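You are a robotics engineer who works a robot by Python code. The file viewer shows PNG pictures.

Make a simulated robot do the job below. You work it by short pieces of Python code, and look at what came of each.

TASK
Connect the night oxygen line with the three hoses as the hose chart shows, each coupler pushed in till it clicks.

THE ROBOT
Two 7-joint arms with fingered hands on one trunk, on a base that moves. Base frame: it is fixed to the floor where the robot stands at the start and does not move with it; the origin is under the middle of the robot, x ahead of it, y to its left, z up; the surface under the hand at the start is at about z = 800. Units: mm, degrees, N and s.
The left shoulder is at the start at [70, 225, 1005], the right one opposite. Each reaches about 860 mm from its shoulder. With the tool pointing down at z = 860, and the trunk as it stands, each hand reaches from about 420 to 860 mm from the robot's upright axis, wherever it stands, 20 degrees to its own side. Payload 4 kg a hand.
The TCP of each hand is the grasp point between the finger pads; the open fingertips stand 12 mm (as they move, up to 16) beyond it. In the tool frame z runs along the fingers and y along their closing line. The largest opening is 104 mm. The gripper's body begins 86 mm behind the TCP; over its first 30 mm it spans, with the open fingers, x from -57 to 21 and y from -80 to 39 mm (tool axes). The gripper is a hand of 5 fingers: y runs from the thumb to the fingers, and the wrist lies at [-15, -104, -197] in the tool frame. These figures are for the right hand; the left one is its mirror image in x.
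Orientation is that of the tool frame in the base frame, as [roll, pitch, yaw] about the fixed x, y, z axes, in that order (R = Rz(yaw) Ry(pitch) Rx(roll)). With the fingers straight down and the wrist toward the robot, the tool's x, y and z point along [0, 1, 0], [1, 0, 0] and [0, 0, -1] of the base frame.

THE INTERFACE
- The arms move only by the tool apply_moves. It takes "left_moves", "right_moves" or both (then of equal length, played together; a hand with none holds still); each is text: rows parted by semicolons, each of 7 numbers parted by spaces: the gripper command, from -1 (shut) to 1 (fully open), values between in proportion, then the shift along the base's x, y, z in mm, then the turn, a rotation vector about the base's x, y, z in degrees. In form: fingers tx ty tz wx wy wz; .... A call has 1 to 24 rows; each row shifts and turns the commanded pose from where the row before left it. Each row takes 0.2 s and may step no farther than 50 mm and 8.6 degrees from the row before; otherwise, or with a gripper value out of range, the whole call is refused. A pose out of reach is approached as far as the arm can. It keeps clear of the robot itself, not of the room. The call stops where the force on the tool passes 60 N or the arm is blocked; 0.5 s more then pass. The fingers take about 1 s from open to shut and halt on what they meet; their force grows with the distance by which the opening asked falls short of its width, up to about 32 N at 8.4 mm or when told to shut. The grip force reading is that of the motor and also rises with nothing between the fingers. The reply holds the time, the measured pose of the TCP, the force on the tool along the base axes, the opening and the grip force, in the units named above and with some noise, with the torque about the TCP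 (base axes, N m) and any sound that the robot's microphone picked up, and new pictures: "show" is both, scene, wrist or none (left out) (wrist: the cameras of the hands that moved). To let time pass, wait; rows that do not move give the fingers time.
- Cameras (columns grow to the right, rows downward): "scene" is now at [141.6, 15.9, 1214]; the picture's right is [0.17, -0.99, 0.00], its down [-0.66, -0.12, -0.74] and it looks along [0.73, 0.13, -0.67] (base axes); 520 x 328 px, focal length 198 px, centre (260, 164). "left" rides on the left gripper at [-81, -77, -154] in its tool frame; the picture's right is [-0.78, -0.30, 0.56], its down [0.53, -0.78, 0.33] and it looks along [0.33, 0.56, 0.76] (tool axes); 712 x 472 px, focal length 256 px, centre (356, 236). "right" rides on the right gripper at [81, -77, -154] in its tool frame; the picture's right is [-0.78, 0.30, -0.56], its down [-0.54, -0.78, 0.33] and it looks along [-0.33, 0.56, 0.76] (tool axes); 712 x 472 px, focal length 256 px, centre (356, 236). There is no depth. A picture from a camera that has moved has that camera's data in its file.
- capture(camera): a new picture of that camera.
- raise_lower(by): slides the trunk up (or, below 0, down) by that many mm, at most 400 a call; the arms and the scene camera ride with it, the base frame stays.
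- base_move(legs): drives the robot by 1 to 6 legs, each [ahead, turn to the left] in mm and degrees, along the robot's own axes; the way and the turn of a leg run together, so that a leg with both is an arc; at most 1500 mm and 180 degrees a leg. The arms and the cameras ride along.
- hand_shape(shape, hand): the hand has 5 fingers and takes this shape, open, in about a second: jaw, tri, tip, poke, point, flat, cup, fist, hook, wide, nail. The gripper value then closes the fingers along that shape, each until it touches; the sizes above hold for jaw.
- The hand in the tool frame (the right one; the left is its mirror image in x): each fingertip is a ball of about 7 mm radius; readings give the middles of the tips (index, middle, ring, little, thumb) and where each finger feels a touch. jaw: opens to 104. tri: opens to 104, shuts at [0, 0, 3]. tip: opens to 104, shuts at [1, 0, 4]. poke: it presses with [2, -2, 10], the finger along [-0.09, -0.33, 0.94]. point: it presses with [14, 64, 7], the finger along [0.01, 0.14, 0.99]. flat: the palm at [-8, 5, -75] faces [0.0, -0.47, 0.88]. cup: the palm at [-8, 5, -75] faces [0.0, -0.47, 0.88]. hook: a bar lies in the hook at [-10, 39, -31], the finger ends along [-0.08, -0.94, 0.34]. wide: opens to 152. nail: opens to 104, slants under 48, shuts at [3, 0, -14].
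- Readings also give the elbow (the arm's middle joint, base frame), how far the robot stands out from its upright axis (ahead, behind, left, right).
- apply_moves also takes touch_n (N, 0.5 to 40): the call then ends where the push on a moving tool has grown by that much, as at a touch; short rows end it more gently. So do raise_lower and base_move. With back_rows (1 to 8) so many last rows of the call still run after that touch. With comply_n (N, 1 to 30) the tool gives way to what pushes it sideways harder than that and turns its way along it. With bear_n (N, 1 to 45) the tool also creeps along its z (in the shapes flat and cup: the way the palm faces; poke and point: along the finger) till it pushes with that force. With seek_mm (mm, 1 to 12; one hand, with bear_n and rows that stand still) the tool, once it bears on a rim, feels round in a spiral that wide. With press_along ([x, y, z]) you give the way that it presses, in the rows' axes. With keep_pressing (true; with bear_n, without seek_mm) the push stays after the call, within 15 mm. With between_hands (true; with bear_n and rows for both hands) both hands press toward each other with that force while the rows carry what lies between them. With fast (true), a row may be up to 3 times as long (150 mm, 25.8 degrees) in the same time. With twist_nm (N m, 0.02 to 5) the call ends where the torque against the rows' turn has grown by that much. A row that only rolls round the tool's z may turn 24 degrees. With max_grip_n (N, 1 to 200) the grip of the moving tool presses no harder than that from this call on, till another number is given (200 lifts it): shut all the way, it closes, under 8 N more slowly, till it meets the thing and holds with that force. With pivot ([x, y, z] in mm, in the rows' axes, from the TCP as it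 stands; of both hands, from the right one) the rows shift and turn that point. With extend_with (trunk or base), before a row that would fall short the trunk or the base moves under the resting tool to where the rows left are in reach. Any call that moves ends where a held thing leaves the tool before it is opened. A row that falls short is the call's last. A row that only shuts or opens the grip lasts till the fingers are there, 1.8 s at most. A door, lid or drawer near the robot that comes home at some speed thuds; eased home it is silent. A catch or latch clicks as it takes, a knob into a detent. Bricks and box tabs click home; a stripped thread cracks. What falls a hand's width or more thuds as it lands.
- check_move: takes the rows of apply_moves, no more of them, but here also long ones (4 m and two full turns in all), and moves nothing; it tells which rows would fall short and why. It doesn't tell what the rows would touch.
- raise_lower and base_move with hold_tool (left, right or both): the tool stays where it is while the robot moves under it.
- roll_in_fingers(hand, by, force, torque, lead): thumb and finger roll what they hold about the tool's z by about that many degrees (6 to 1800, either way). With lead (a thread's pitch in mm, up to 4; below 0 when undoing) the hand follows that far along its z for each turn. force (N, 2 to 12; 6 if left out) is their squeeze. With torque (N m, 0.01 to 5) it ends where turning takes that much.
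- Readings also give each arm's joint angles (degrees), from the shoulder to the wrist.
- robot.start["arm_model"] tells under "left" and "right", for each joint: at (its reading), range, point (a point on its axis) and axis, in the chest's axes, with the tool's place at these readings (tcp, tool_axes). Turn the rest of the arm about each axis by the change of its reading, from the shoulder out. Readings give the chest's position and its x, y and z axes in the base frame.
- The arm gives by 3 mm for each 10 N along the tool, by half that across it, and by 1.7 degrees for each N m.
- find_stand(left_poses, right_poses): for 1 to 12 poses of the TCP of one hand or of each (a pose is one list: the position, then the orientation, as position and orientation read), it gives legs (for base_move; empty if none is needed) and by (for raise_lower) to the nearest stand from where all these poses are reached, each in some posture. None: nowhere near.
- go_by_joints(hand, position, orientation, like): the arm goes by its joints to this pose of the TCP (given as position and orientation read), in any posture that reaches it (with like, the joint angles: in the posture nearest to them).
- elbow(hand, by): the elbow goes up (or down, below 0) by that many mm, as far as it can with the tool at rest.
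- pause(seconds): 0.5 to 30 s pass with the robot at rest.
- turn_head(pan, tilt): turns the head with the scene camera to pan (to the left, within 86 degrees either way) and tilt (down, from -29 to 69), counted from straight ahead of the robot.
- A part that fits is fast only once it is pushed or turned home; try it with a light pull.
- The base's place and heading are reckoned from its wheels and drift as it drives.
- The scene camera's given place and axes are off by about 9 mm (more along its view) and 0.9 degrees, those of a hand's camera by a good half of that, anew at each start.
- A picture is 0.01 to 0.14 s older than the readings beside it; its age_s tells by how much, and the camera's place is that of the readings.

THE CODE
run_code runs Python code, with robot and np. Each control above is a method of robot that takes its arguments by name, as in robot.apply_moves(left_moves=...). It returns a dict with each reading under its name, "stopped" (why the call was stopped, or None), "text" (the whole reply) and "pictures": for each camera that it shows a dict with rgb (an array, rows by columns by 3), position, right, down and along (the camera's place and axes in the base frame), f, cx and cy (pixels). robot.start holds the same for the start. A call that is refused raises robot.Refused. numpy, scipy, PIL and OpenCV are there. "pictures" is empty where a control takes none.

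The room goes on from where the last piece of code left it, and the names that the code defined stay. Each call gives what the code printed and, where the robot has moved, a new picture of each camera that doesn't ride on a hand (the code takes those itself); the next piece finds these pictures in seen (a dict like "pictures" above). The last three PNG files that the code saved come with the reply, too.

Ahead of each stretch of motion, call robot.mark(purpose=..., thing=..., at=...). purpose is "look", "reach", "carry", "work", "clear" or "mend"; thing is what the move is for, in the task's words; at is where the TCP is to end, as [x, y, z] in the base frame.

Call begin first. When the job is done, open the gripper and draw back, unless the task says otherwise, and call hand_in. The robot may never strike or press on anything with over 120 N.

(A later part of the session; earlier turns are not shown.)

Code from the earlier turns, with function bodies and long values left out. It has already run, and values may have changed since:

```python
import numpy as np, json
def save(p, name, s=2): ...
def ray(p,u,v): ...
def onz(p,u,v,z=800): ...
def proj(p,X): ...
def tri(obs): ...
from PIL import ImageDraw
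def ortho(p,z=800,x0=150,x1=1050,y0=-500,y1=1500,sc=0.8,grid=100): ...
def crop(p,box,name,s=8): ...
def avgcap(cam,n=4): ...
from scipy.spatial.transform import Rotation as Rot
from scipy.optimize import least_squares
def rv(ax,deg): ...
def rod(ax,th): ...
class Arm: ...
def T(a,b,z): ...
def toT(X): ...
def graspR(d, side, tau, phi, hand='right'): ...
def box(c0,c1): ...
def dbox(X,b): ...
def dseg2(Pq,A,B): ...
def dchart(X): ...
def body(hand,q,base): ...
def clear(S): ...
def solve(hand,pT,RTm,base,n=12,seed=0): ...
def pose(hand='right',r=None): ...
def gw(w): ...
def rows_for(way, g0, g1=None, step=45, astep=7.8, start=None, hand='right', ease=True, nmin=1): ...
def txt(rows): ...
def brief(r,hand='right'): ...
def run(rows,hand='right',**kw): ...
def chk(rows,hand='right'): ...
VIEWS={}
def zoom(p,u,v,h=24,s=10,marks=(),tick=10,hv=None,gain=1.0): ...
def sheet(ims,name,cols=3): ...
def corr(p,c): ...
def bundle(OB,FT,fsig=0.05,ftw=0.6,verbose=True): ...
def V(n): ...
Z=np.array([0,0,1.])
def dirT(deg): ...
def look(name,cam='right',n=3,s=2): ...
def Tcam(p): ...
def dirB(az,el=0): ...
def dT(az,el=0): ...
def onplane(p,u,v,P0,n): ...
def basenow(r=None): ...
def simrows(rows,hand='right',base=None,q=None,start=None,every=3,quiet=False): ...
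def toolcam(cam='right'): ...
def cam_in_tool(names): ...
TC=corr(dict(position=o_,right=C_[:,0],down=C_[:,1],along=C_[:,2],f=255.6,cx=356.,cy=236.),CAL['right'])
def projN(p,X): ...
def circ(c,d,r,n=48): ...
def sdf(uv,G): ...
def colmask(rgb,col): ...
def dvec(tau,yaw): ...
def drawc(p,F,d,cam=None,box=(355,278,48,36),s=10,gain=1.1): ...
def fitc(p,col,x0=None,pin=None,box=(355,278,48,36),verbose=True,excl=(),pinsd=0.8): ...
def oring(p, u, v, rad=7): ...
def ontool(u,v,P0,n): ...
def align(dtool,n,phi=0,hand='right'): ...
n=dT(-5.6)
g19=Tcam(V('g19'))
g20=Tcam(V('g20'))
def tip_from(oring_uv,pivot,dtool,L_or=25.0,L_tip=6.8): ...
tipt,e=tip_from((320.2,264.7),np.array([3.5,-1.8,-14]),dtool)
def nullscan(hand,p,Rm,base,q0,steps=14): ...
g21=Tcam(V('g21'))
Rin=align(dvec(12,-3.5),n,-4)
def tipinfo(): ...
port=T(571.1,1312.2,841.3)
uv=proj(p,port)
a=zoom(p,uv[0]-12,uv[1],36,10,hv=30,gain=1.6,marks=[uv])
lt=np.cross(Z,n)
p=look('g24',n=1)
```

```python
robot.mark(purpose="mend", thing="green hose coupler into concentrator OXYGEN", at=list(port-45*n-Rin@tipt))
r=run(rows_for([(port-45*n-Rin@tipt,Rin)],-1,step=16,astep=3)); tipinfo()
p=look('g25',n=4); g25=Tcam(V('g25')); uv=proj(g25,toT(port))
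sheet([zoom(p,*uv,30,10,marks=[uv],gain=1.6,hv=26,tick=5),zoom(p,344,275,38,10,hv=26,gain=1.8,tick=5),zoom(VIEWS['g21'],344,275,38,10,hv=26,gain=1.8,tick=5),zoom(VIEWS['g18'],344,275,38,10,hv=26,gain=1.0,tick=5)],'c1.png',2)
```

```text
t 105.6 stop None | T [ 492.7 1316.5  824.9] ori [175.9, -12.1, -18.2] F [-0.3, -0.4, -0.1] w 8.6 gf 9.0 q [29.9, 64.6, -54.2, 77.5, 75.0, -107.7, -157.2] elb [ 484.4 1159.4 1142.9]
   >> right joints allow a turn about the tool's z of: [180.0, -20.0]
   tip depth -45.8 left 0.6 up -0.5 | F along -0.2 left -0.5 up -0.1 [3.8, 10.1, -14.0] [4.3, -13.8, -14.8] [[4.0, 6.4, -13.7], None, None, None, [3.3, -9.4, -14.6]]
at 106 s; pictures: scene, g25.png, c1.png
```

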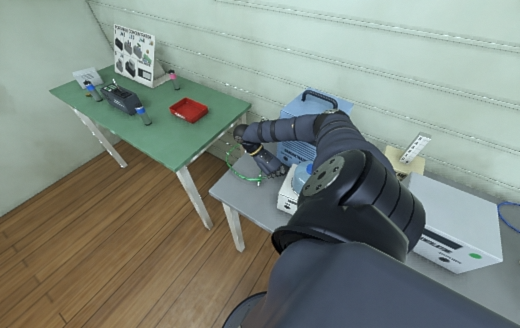

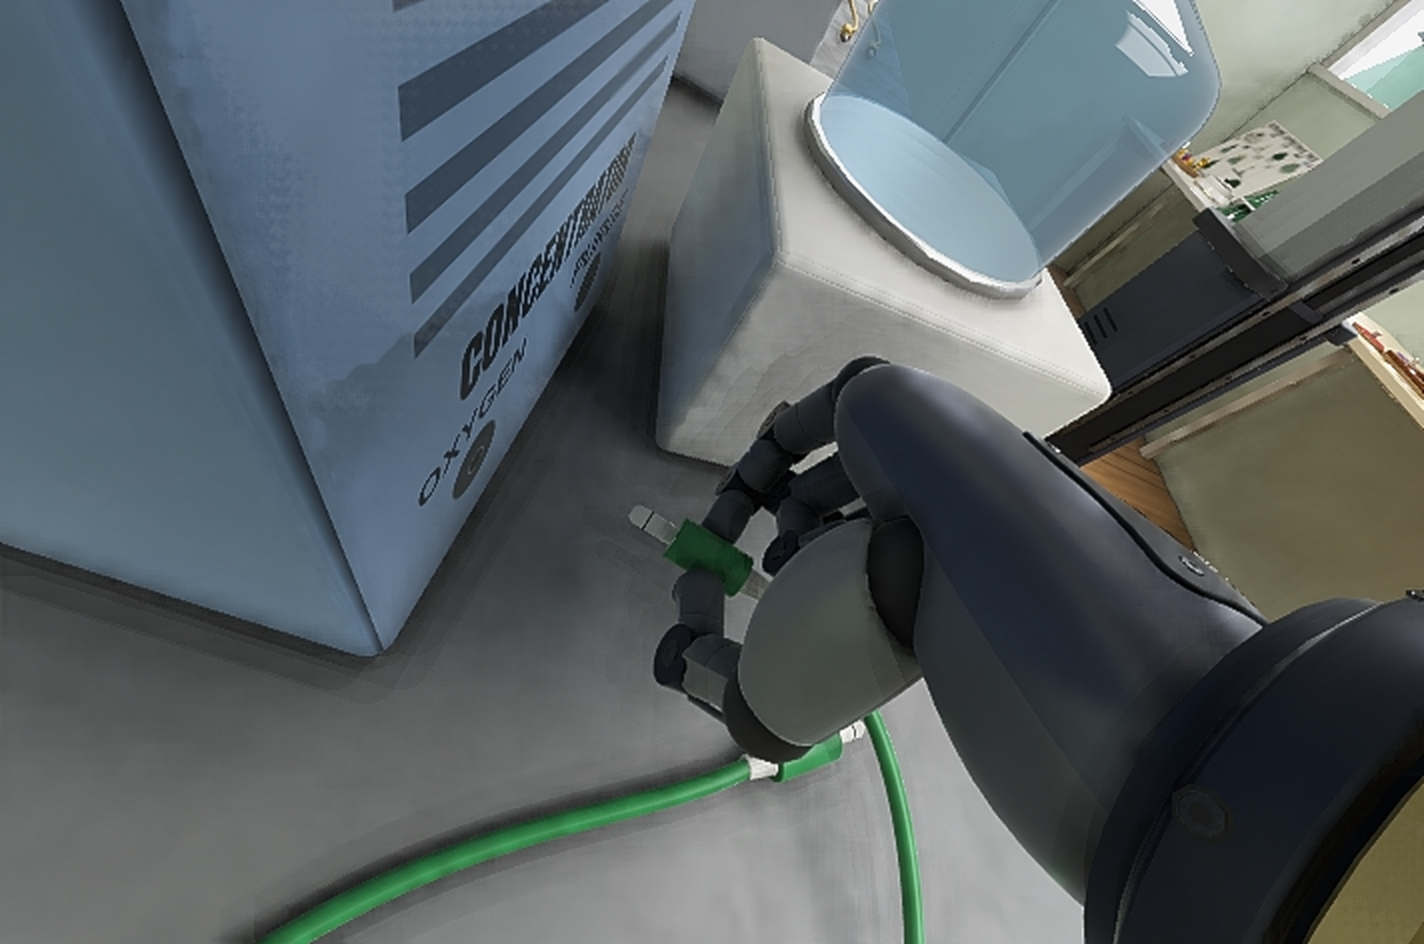

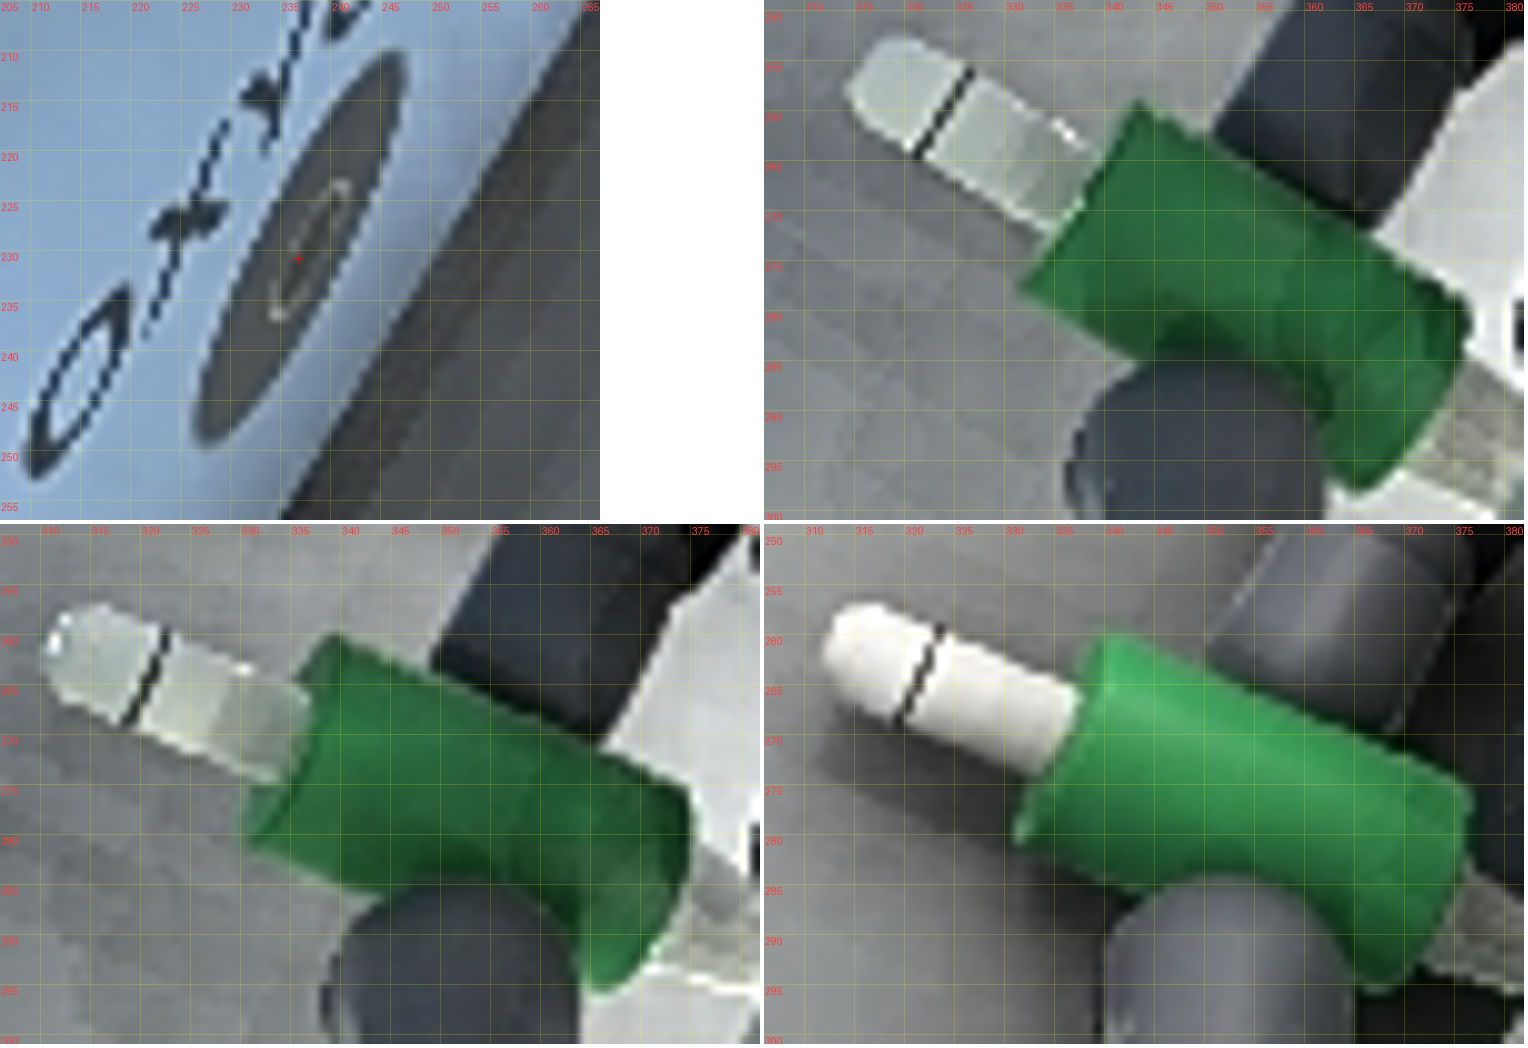

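```python
from scipy.ndimage import map_coordinates, gaussian_filter
DIM=dict(SL=26.0,SR=7.5,NR=3.4,OL=9.9,TL=16.6)
def model_samples(cam,F,d,D=DIM):
    # returns list of (3D point, kind, tangent3D)
    out=[]; c=cam['position']
    def frame(P):
        v=c-P; e1=v-d*(v@d); dist=np.linalg.norm(e1); e1/=dist; return e1,np.cross(d,e1),dist
    e1,e2,dist=frame(F)
    for r,ts,k in [(D['SR'],np.linspace(-D['SL']+1.5,-1.5,14),'s'),(D['NR'],np.linspace(2.5,12.5,7),'n')]:
        ca=r/dist; sa=np.sqrt(1-ca*ca)
        for sg in (1,-1):
            for t in ts: out.append((F+t*d+r*(ca*e1+sg*sa*e2),k,d))
    def arc(P,r,angs,k):
        for a in np.radians(angs): out.append((P+r*(np.cos(a)*e1+np.sin(a)*e2),k,-np.sin(a)*e1+np.cos(a)*e2))
    seeface=(c-F)@d>0
    arc(F,D['SR'],[-18,-9,0,9,18] if not seeface else [],'f')
    if seeface:
        arc(F,D['NR'],[-45,-20,0,20,45],'f'); arc(F,D['SR'],[115,125,135,145,-115,-125,-135,-145],'f')
    else: arc(F,D['SR'],[-65,-55,-45,-35,35,45,55,65],'f')
    Rr=F-D['SL']*d
    if (c-Rr)@d>0: arc(Rr,D['SR'],np.linspace(-65,65,13),'r')
    else: arc(Rr,D['SR'],[118,128,138,-118,-128,-138],'r'); arc(Rr,4.75,[-40,-15,15,40],'r')
    arc(F+D['OL']*d,D['NR'],np.linspace(-55,55,8),'o')
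    out.append((F+D['TL']*d,'t',e2))
    return out
def edge_obs(img,cam,F,d,excl,rng=2.0,D=DIM):
    S=model_samples(cam,F,d,D); X=np.array([s[0] for s in S]); uv=projN(cam,X); tg=projN(cam,X+0.2*np.array([s[2] for s in S]))-uv
    tg/=np.linalg.norm(tg,axis=1)[:,None]; nr=np.c_[-tg[:,1],tg[:,0]]
    ss=np.arange(-rng-0.6,rng+0.61,0.1); obs=[]
    for i,s_ in enumerate(S):
        if any(np.hypot(uv[i,0]-e[0],uv[i,1]-e[1])<e[2] for e in excl): continue
        prof=0
        for tt in (-0.7,0,0.7):
            q=uv[i]+ss[:,None]*nr[i]+tt*tg[i]
            prof=prof+np.stack([map_coordinates(img[k],[q[:,1]-0.5,q[:,0]-0.5],order=3,prefilter=False) for k in range(3)],-1)/3
        if s_[1]=='o': sc=-prof.mean(1)[6:-6]; sc=sc-sc.min()
        else: sc=np.linalg.norm(prof[12:]-prof[:-12],axis=1)
        j=np.argmax(sc)
        if j in (0,len(sc)-1) or sc[j]<8: continue
        obs.append((i,uv[i]+ss[6+j]*nr[i],nr[i],s_[1]))
    return obs,len(S)
from scipy.ndimage import spline_filter
def fitedge(p,x0,excl=(),pin=None,cam=None,D=DIM,verbose=True,pinsd=0.7,its=(3,2,1.3,1.0)):
    cam=cam or TC; img=[spline_filter(p['rgb'][...,k].astype(float)) for k in range(3)]; x=np.array(x0,float)
    for rng in its:
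        obs,N=edge_obs(img,cam,x[:3],dvec(*x[3:]),excl,rng,D); idx=[o[0] for o in obs]; Q=np.array([o[1] for o in obs]); Nr=np.array([o[2] for o in obs])
        d0=dvec(*x[3:]); F0=x[:3].copy(); X0=np.array([s[0] for s in model_samples(cam,F0,d0,D)])[idx]-F0
        def res(y):
            d=dvec(*y[3:]); ax=np.cross(d0,d); Rm=Rot.from_rotvec(ax).as_matrix()
            e=((projN(cam,y[:3]+X0@Rm.T)-Q)*Nr).sum(1)/0.3
            pr=[]
            if pin is not None:
                off=y[:3]-pin; u_=np.cross(d,[0,1,0]); u_/=np.linalg.norm(u_); pr=[off@u_/pinsd]*4
            return np.r_[e,pr]
        sol=least_squares(res,x,loss='soft_l1',f_scale=1.0); x=sol.x
    e=sol.fun[:len(obs)]*0.3; kinds=np.array([o[3] for o in obs]); d=dvec(*x[3:])
    if verbose: print('F',x[:3],'tau %.1f yaw %.1f'%(x[3],x[4]),'tip',x[:3]+D['TL']*d,'n',len(obs),'rms %.2f'%np.sqrt(np.mean(e**2)),{k:round(float(e[kinds==k].mean()),2) for k in 'frot' if (kinds==k).any()},'axis@pinch',x[:3]-d*(x[0]-3.5)/d[0])
    return x,obs
def drawfit(p,x,obs,box=(346,275,40,28),s=9,gain=1.6):
    im=drawc(p,x[:3],dvec(*x[3:]),box=box,s=s,gain=gain); dr=ImageDraw.Draw(im)
    for o in obs:
        q=(o[1]-[box[0]-box[2],box[1]-box[3]])*s; dr.ellipse([q[0]-2,q[1]-2,q[0]+2,q[1]+2],fill=(255,0,0))
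    return im
TH_=[(351.5,296.5,14.5)]; ims=[]
for nme,x0,ex in [('g17',[16.2,-0.2,-11.2,15,-1],[(383,275,10)]),('g18',[17.2,-1.7,-10.7,15,-3],TH_),('g19',[17.2,-1.7,-11.7,10,-3],TH_),('g21',[18,-3,-11.7,10,-7],TH_),('g25',[16.5,0,-11,15,5],TH_)]:
    print(nme); x,obs=fitedge(VIEWS[nme],x0,ex); x,obs=fitedge(VIEWS[nme],x,ex,pin=np.array([3.5,-1.5,-14.5])); ims.append(drawfit(VIEWS[nme],x,obs,gain=1.0 if nme<'g19' else 1.8))
sheet(ims[1:],'c1.png',2)
```

```text
g17
F [16.2 -0.1 -9.4] tau 17.3 yaw 0.8 tip [32.   0.2 -4.5] n 71 rms 0.30 {'f': 0.09, 'r': -0.01, 'o': -0.06, 't': -0.8} axis@pinch [  3.5  -0.2 -13.4]
F [16.4 -0.2 -9.8] tau 17.5 yaw 0.9 tip [32.2  0.  -4.8] n 70 rms 0.31 {'f': 0.08, 'r': 0.12, 'o': -0.14, 't': -0.87} axis@pinch [  3.5  -0.4 -13.9]
g18
F [16.8 -1.  -8.9] tau 17.8 yaw -0.4 tip [32.6 -1.1 -3.9] n 66 rms 0.31 {'f': 0.05, 'r': -0.06, 'o': -0.0, 't': -0.65} axis@pinch [  3.5  -0.9 -13.2]
F [17.1 -1.3 -9.6] tau 17.6 yaw -0.5 tip [32.9 -1.4 -4.5] n 65 rms 0.31 {'f': 0.07, 'r': 0.09, 'o': -0.09, 't': -0.73} axis@pinch [  3.5  -1.2 -13.9]
g19
F [16.8  0.1 -9. ] tau 13.5 yaw 1.6 tip [33.   0.6 -5.1] n 62 rms 0.31 {'f': -0.08, 'r': 0.03, 'o': 0.16} axis@pinch [  3.5  -0.3 -12.2]
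F [17.1 -0.2 -9.6] tau 13.5 yaw 1.6 tip [33.2  0.2 -5.7] n 62 rms 0.34 {'f': -0.08, 'r': 0.17, 'o': 0.04} axis@pinch [  3.5  -0.6 -12.9]
g21
F [17. -1. -8.] tau 14.7 yaw -2.0 tip [33.  -1.6 -3.8] n 64 rms 0.28 {'f': -0.03, 'r': -0.03, 'o': 0.11, 't': 0.08} axis@pinch [  3.5  -0.5 -11.6]
F [17.3 -1.4 -8.7] tau 14.7 yaw -1.8 tip [33.3 -1.9 -4.5] n 64 rms 0.32 {'f': 0.0, 'r': 0.16, 'o': 0.01, 't': -0.01} axis@pinch [  3.5  -0.9 -12.3]
g25
F [15.8  1.  -8.4] tau 18.7 yaw 9.3 tip [31.3  3.7 -3.2] n 67 rms 0.34 {'f': -0.18, 'r': 0.02, 'o': 0.36, 't': -0.11} axis@pinch [  3.5  -1.1 -12.6]
F [16.7  0.4 -9.7] tau 14.8 yaw 7.5 tip [32.6  2.5 -5.5] n 59 rms 0.32 {'f': -0.33, 'r': 0.11, 'o': 0.06} axis@pinch [  3.5  -1.4 -13.2]
at 106 s; pictures: c1.png
```

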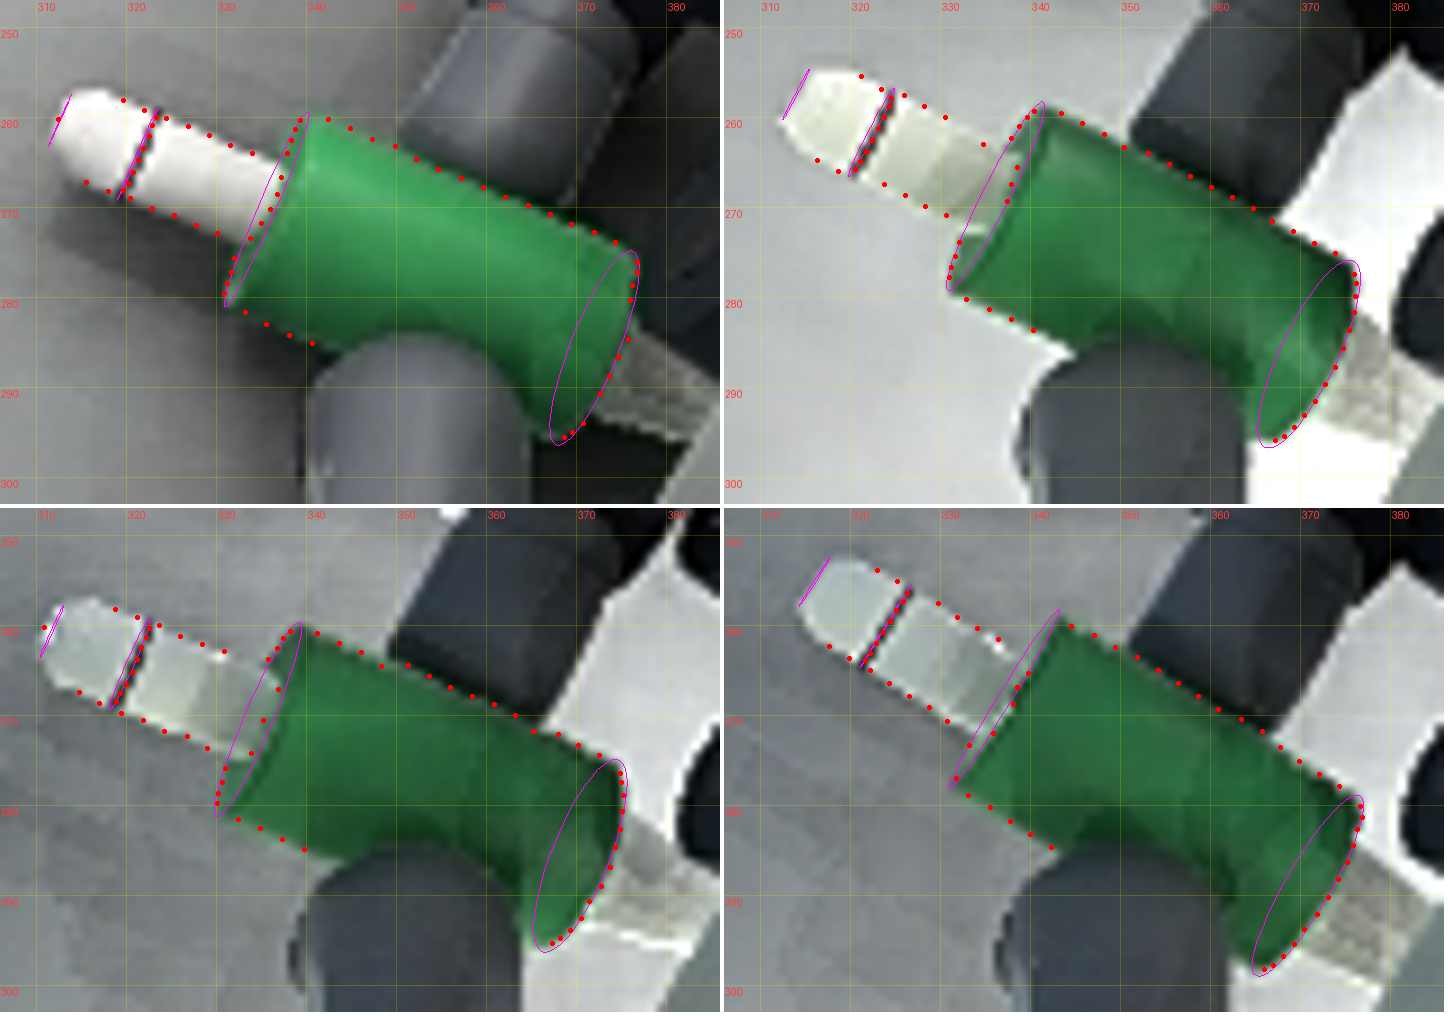

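```python
print(tri([(g19,153.4,204.3),(g20,207.2,213.0),(g21,207.5,215.0),(g25,238,229.8)]))
for z in (841,842.3,843.5): print(z,[onz(g_,*uv_,z)[:2] for g_,uv_ in [(g19,(153.4,204.3)),(g20,(207.2,213)),(g21,(207.5,215)),(g25,(238,229.8))]])
x,obs=fitedge(VIEWS['g25'],[15.8,1,-8.4,19,9.3],TH_)
def tip_of(x,bias=1.2):
    t=x[:3]+DIM['TL']*dvec(*x[3:]); v=TC['position']-t; return t+bias*v/np.linalg.norm(v)
tipt=tip_of(x); print(tipt)
port=T(570.6,1312.2,842.3)
for yw,phi in [(2.5,-1),(5,-1),(5,2)]:
    Rin=align(dvec(15.5,yw),n,phi)
    rows=rows_for([(port-6*n-Rin@tipt,Rin)],-1,step=16,astep=3); rows2=rows+[np.r_[-1,6*n-0.8*lt,0,0,0]]*4
    print(yw,phi); chk(rows2); q,e=simrows(rows2,every=20)
    pe,Re=e; print('cam',toT(pe+Re@np.array([81,-77,-154])),'knuckles',[toT(pe+Re@np.array(k)) for k in [(0,48,-40),(-30,42,-35),(-50,32,-50)]])
print('hum BL top',tri([(g20,723/2,222/2),(g25,779/2,258/2),(g19,546/2,242/2)]))
```

```text
(array([ 570.7, 1312.3,  842.2]), [array([ 0.1, -0.2]), array([0.2, 1.1]), array([ 0.2, -1.6]), array([-0.4,  0.8])])
841 [array([ 571.3, 1311.9]), array([ 571.4, 1310.9]), array([ 570.7, 1312.6]), array([ 570.9, 1311. ])]
842.3 [array([ 570.6, 1312.5]), array([ 571. , 1311.7]), array([ 570.3, 1313.4]), array([ 570.7, 1311.8])]
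843.5 [array([ 569.9, 1313. ]), array([ 570.7, 1312.5]), array([ 570. , 1314.2]), array([ 570.5, 1312.5])]
F [16.2  0.8 -8.8] tau 15.0 yaw 7.5 tip [32.1  3.  -4.6] n 61 rms 0.30 {'f': -0.18, 'r': -0.01, 'o': 0.3, 't': -0.56} axis@pinch [  3.5  -0.9 -12.2]
[32.4  2.5 -5.6]
2.5 -1
8 rows: every row is in reach
right fingertips at the last pose, as now bent (base frame): [[776.0, 1185.0, 843.0], [756.0, 1202.0, 883.0], [740.0, 1208.0, 885.0], [727.0, 1213.0, 887.0], [782.0, 1208.0, 844.0]]
7 [ 558.7 1311.1  828.2] q [  29.   69.  -56.   75.   69. -102. -167.] err 0.000 elb [ 498. 1149. 1160.] conc 3
worst (3, 'conc', 7)
cam [ 600.  1388.9  996.9] knuckles [array([ 545.5, 1264.4,  867.6]), array([ 518.2, 1271.7,  854.7]), array([ 495.5, 1283.1,  863.7])]
5 -1
9 rows: every row is in reach
right fingertips at the last pose, as now bent (base frame): [[776.0, 1183.0, 843.0], [755.0, 1200.0, 883.0], [739.0, 1205.0, 885.0], [726.0, 1210.0, 887.0], [781.0, 1207.0, 844.0]]
8 [ 558.5 1309.8  828.3] q [  29.   69.  -56.   77.   68. -102. -168.] err 0.000 elb [ 499. 1146. 1163.] conc 3
worst (3, 'conc', 8)
cam [ 596.5 1389.3  996.9] knuckles [array([ 547.4, 1262.6,  867.7]), array([ 519.9, 1268.6,  854.8]), array([ 496.7, 1279. ,  863.7])]
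5 2
9 rows: every row is in reach
right fingertips at the last pose, as now bent (base frame): [[776.0, 1183.0, 843.0], [755.0, 1198.0, 883.0], [738.0, 1203.0, 885.0], [726.0, 1207.0, 887.0], [781.0, 1207.0, 845.0]]
8 [ 558.6 1310.5  828.3] q [  27.   71.  -55.   79.   69.  -98. -166.] err 0.000 elb [ 504. 1139. 1170.] conc -5
worst (-5, 'conc', 8)
cam [ 595.7 1381.2 1001. ] knuckles [array([ 547.3, 1261.3,  865.1]), array([ 519.8, 1268.1,  852.4]), array([ 496.6, 1278. ,  861.8])]
hum BL top (array([ 511.6, 1256. ,  907.1]), [array([ 1.4, -0.4]), array([-1.3,  0.9]), array([-0.2, -0.4])])
at 106 s; pictures: scene
```

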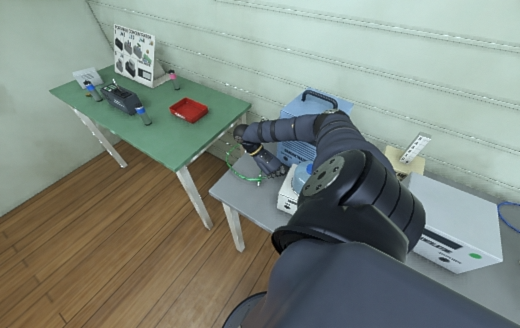

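```python
tipt=np.array([32.0,2.9,-4.7]); port=T(570.7,1312.3,842.2)
Rin=align(dvec(16,4),n,-2)
robot.mark(purpose="work", thing="green hose coupler into concentrator OXYGEN", at=list(port+16*n-Rin@tipt))
r=run(rows_for([(port-10*n-Rin@tipt,Rin)],-1,step=13,astep=3)); tipinfo()
p=look('g26',n=2); x,obs=fitedge(p,[15.8,1,-8.4,19,9.3],TH_); drawfit(p,x,obs,gain=2).save('c1.png')
```

```text
t 107.0 stop None | T [ 533.4 1315.7  829.1] ori [178.0, -16.0, -10.9] F [-0.2, 0.1, -1.0] w 8.6 gf 9.5 q [29.9, 67.4, -56.1, 78.7, 68.1, -104.9, -163.1] elb [ 495.1 1153.  1154.5]
   >> right joints allow a turn about the tool's z of: [180.0, -20.0]
   tip depth -7.9 left -0.5 up 0.3 | F along -0.2 left 0.0 up -1.0 [3.8, 10.1, -14.0] [4.3, -13.8, -14.8] [[3.5, 6.5, -13.5], None, None, None, [3.2, -8.7, -15.0]]
F [16.2  0.5 -9.1] tau 14.4 yaw 6.3 tip [32.1  2.4 -5. ] n 60 rms 0.33 {'f': -0.22, 'r': -0.02, 'o': 0.3, 't': -0.77} axis@pinch [  3.5  -0.9 -12.3]
at 107 s; pictures: scene, g26.png, c1.png
```

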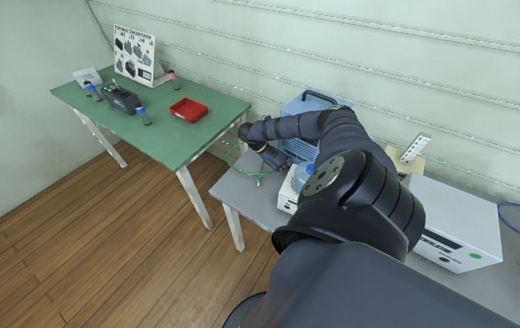

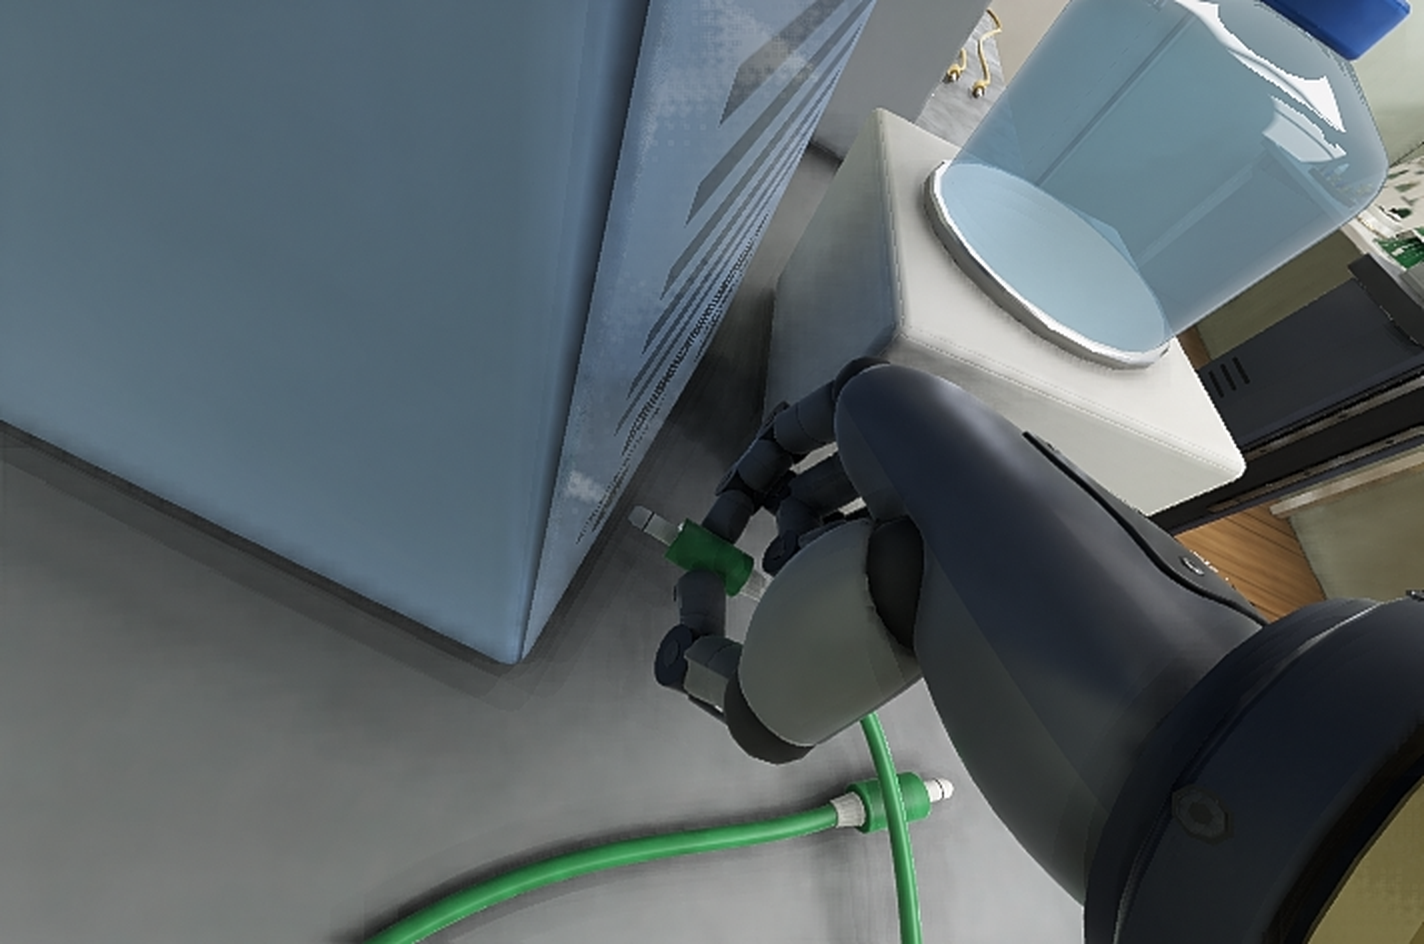

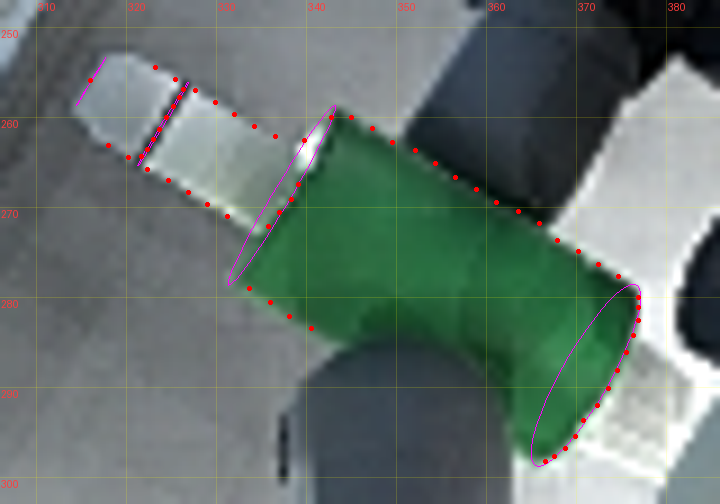

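```python
tipt=np.array([32.3,2.3,-5.6])
r=run([np.r_[-1,3*n-0.9*Z,0,0,0]]+[np.r_[-1,1.6*n,0,0,0]]*10,touch_n=2.5); tipinfo()
p=look('g27',n=1); zoom(p,346,275,40,10,hv=28,gain=2,tick=5).save('c1.png')
```

```text
t 109.4 stop stopped in row 9 (right hand): the force on the tool changed by as much as was asked; the commanded pose now lies on the row's line, as far along as the tool got | T [ 544.7 1314.2  828. ] ori [178.0, -16.0, -11.1] F [-0.1, -0.4, -1.0] w 8.6 gf 12.3 q [29.8, 67.7, -56.1, 76.8, 67.8, -104.1, -165.1] elb [ 494.3 1152.5 1155. ]
   >> right joints allow a turn about the tool's z of: [180.0, -10.0] | stopped in row 9 (right hand): the force on the tool changed by as much as was asked; the commanded pose now lies on the row's line, as far along as the tool got
   tip depth 3.5 left -0.4 up 0.2 | F along 0.0 left -0.4 up -1.0 [3.8, 10.4, -13.1] [3.7, -13.7, -15.1] [[4.6, 5.8, -14.0], None, None, None, [2.6, -8.5, -14.6]]
at 109 s; pictures: scene, g27.png, c1.png
```

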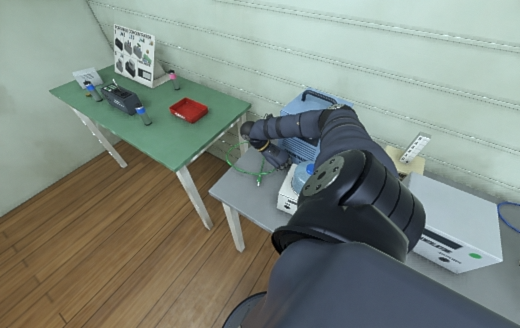

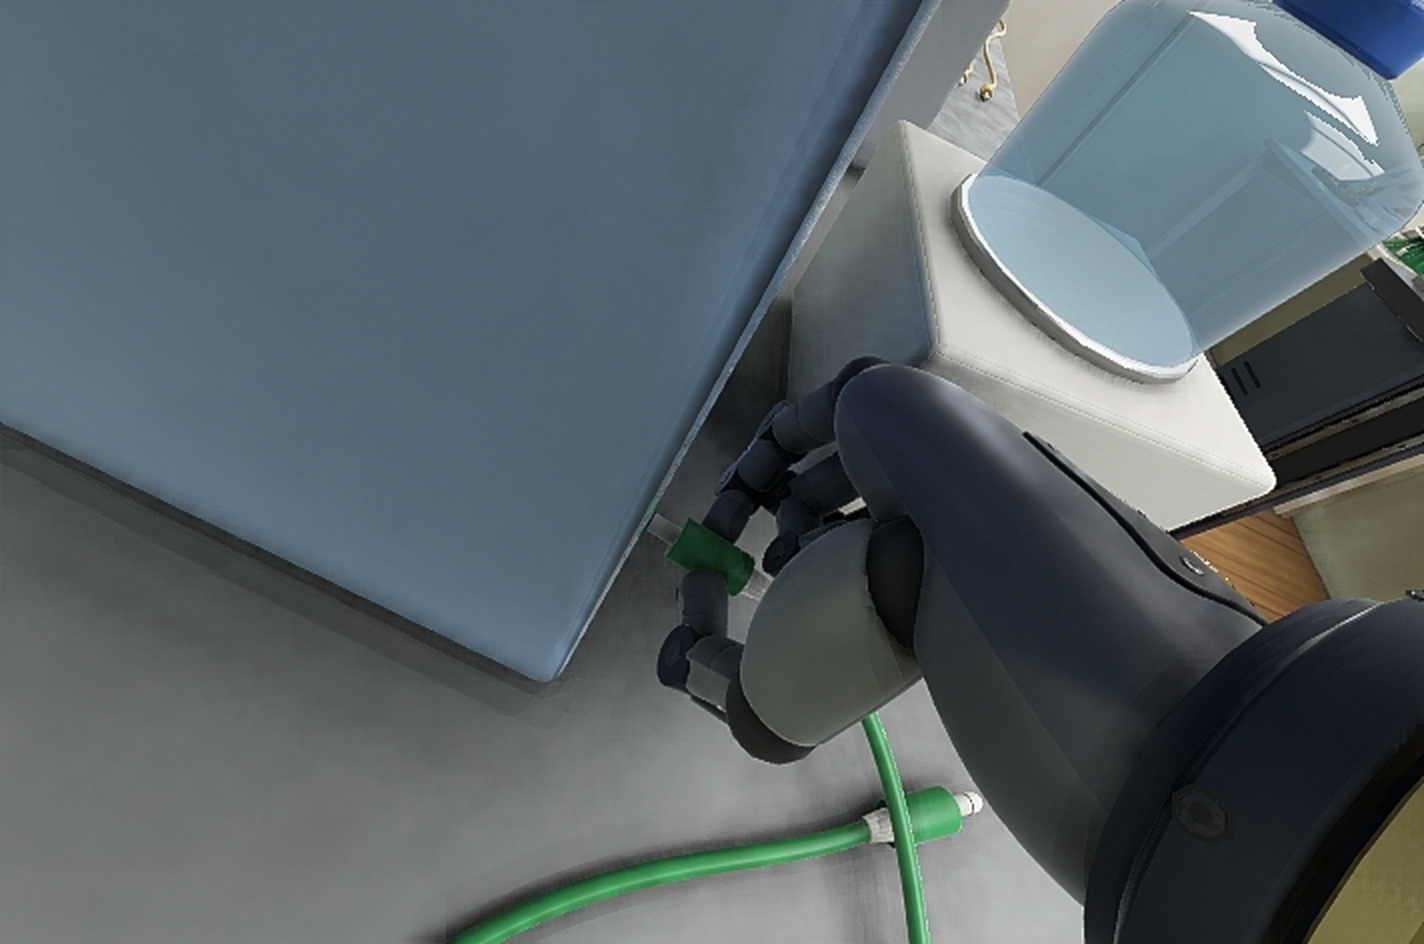

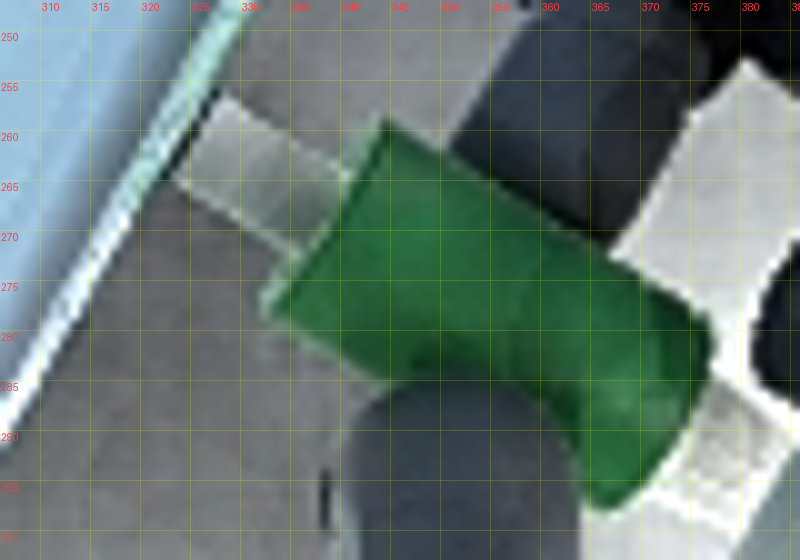

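```python
r=run([np.r_[-1,1.5*n-0.1*lt,0,0,0]]*11,touch_n=18,max_grip_n=200); tipinfo()
p=look('g28',n=1); zoom(p,350,275,45,10,hv=30,gain=2,tick=5).save('c1.png')
```

```text
t 112.0 stop None | T [ 554.  1313.7  829.6] ori [178.4, -15.7, -11.3] F [-12.1, 1.2, 1.3] w 7.4 gf 31.9 q [29.7, 68.2, -56.0, 75.1, 67.9, -103.0, -167.2] elb [ 494.1 1158.1 1158.9]
   >> right joints allow a turn about the tool's z of: [180.0, -10.0]
   tip depth 12.9 left -0.2 up 1.6 | F along -12.0 left -2.1 up 1.3 [3.4, 10.3, -13.6] [1.2, -12.0, -15.2] [[4.3, 6.7, -14.1], None, None, None, [0.8, -8.4, -16.4]]
at 112 s; pictures: scene, g28.png, c1.png
```

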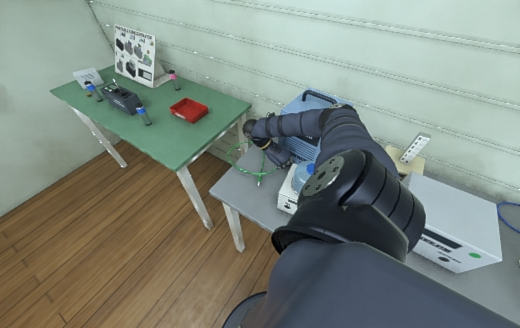

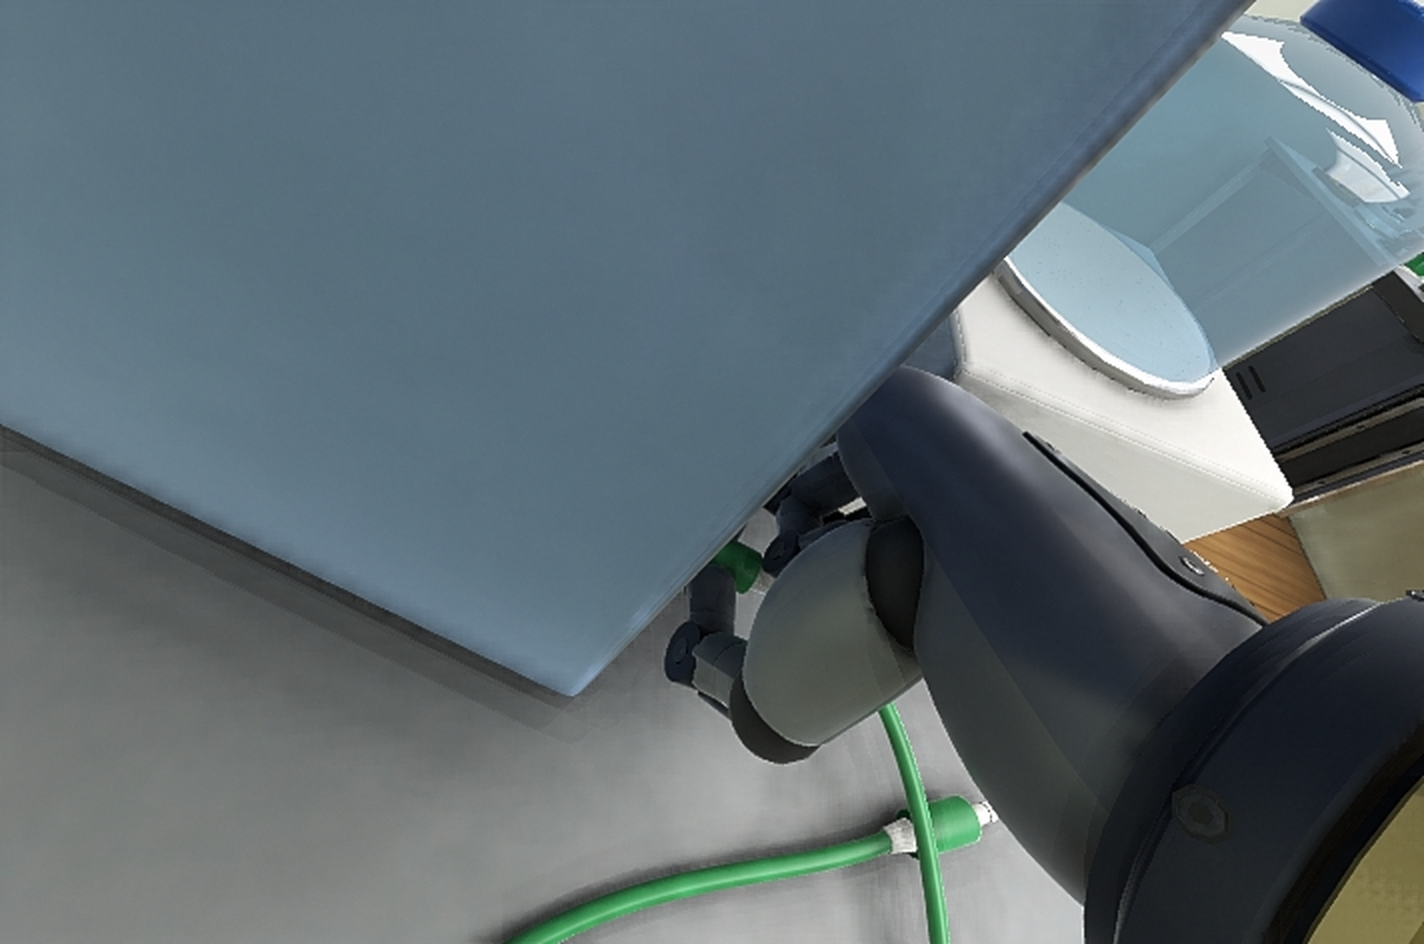

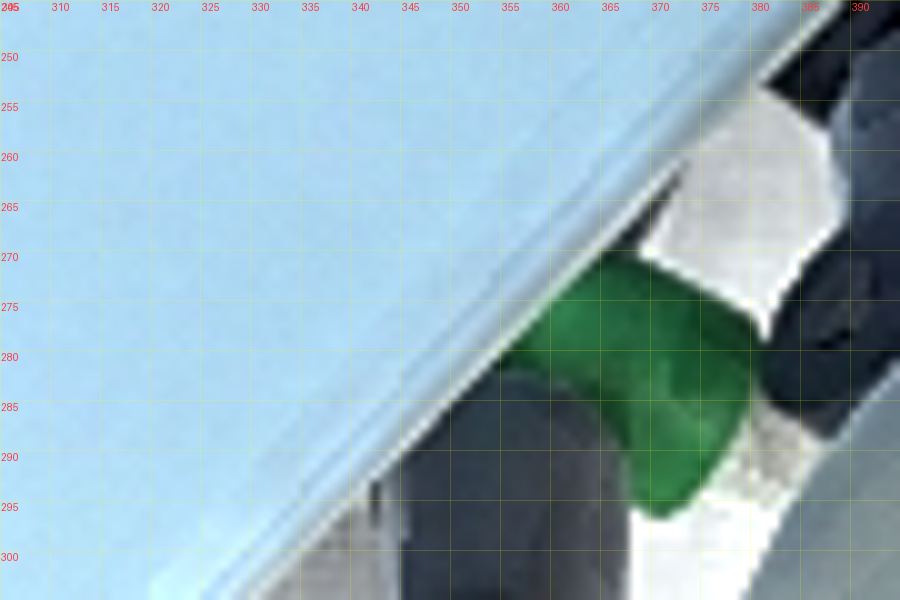

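```python
r=run([np.r_[-1,1.5*n-0.1*Z,0,0,0]]*7,touch_n=14); tipinfo()
p=look('g29',n=1); zoom(p,360,280,45,10,hv=30,gain=2,tick=5).save('c1.png')
```

```text
t 113.7 stop None | T [ 559.3 1313.4  829.5] ori [178.4, -15.6, -11.3] F [-21.9, 4.5, 2.6] w 8.2 gf 32.0 q [29.7, 68.3, -55.9, 73.9, 67.9, -102.5, -168.5] elb [ 495.2 1153.4 1159.6]
   >> right joints allow a turn about the tool's z of: [190.0, 0.0] | heard: snap
   tip depth 18.2 left 0.0 up 1.4 | F along -22.3 left -1.6 up 2.6 [3.4, 10.3, -13.6] [1.0, -12.0, -17.6] [[4.8, 6.7, -14.5], None, None, None, [0.8, -6.3, -16.3]]
at 114 s; pictures: scene, g29.png, c1.png
```

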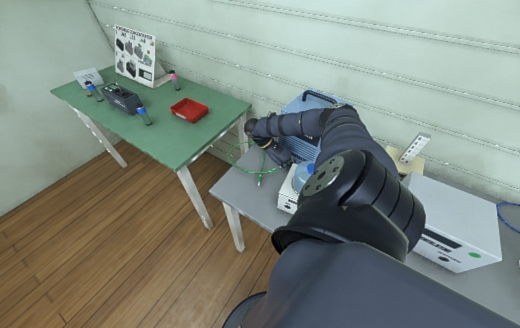

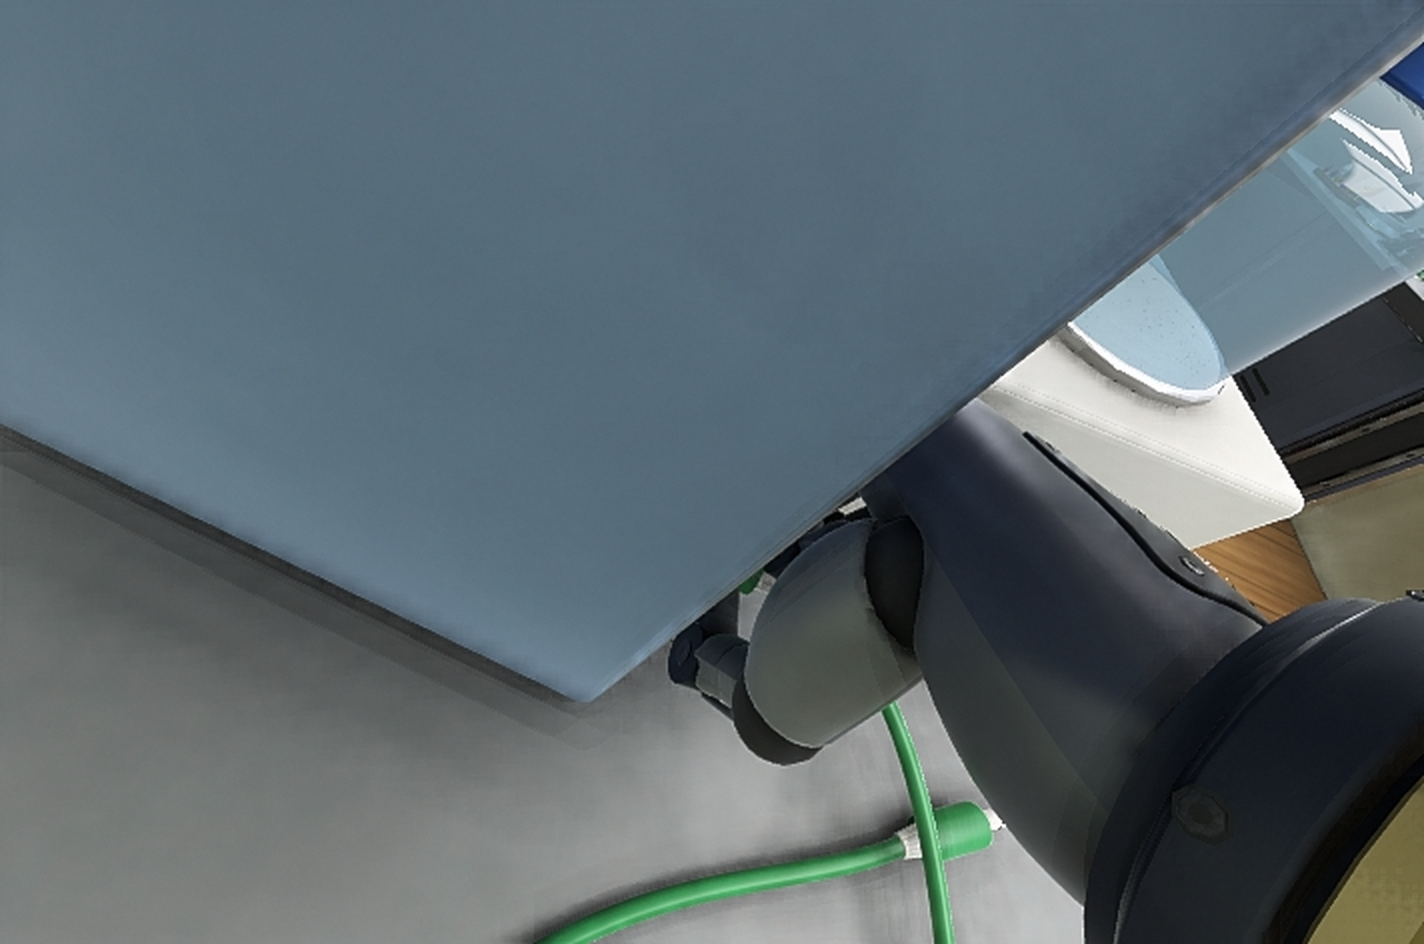

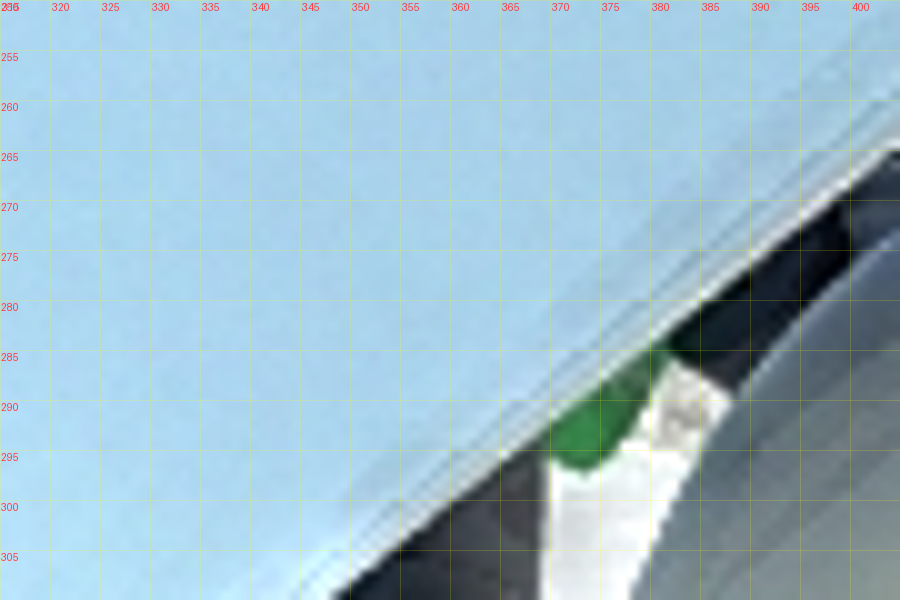

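```python
r=run([np.r_[-1,-3.2*n,0,0,0]]*5+[np.r_[-1,0,0,0,0,0,0]]*2); tipinfo(); print(r.get('right_mean force'))
p=look('g30',n=1); zoom(p,355,278,45,10,hv=30,gain=2,tick=5).save('c1.png')
```

```text
t 115.2 stop None | T [ 557.4 1313.4  829.8] ori [178.2, -15.9, -11.3] F [3.1, -0.8, 3.9] w 7.9 gf 32.1 q [29.6, 68.2, -55.8, 75.1, 67.7, -103.2, -167.0] elb [ 497.2 1148.  1157.1]
   >> right joints allow a turn about the tool's z of: [180.0, -10.0]
   tip depth 16.2 left -0.1 up 1.9 | F along 3.2 left 0.1 up 3.9 [3.9, 10.7, -13.8] [2.0, -12.4, -16.7] [[4.4, 6.7, -14.0], None, None, None, [2.4, -7.1, -15.6]]
[2.52, 0.0, 3.19]
at 115 s; pictures: scene, g30.png, c1.png
```

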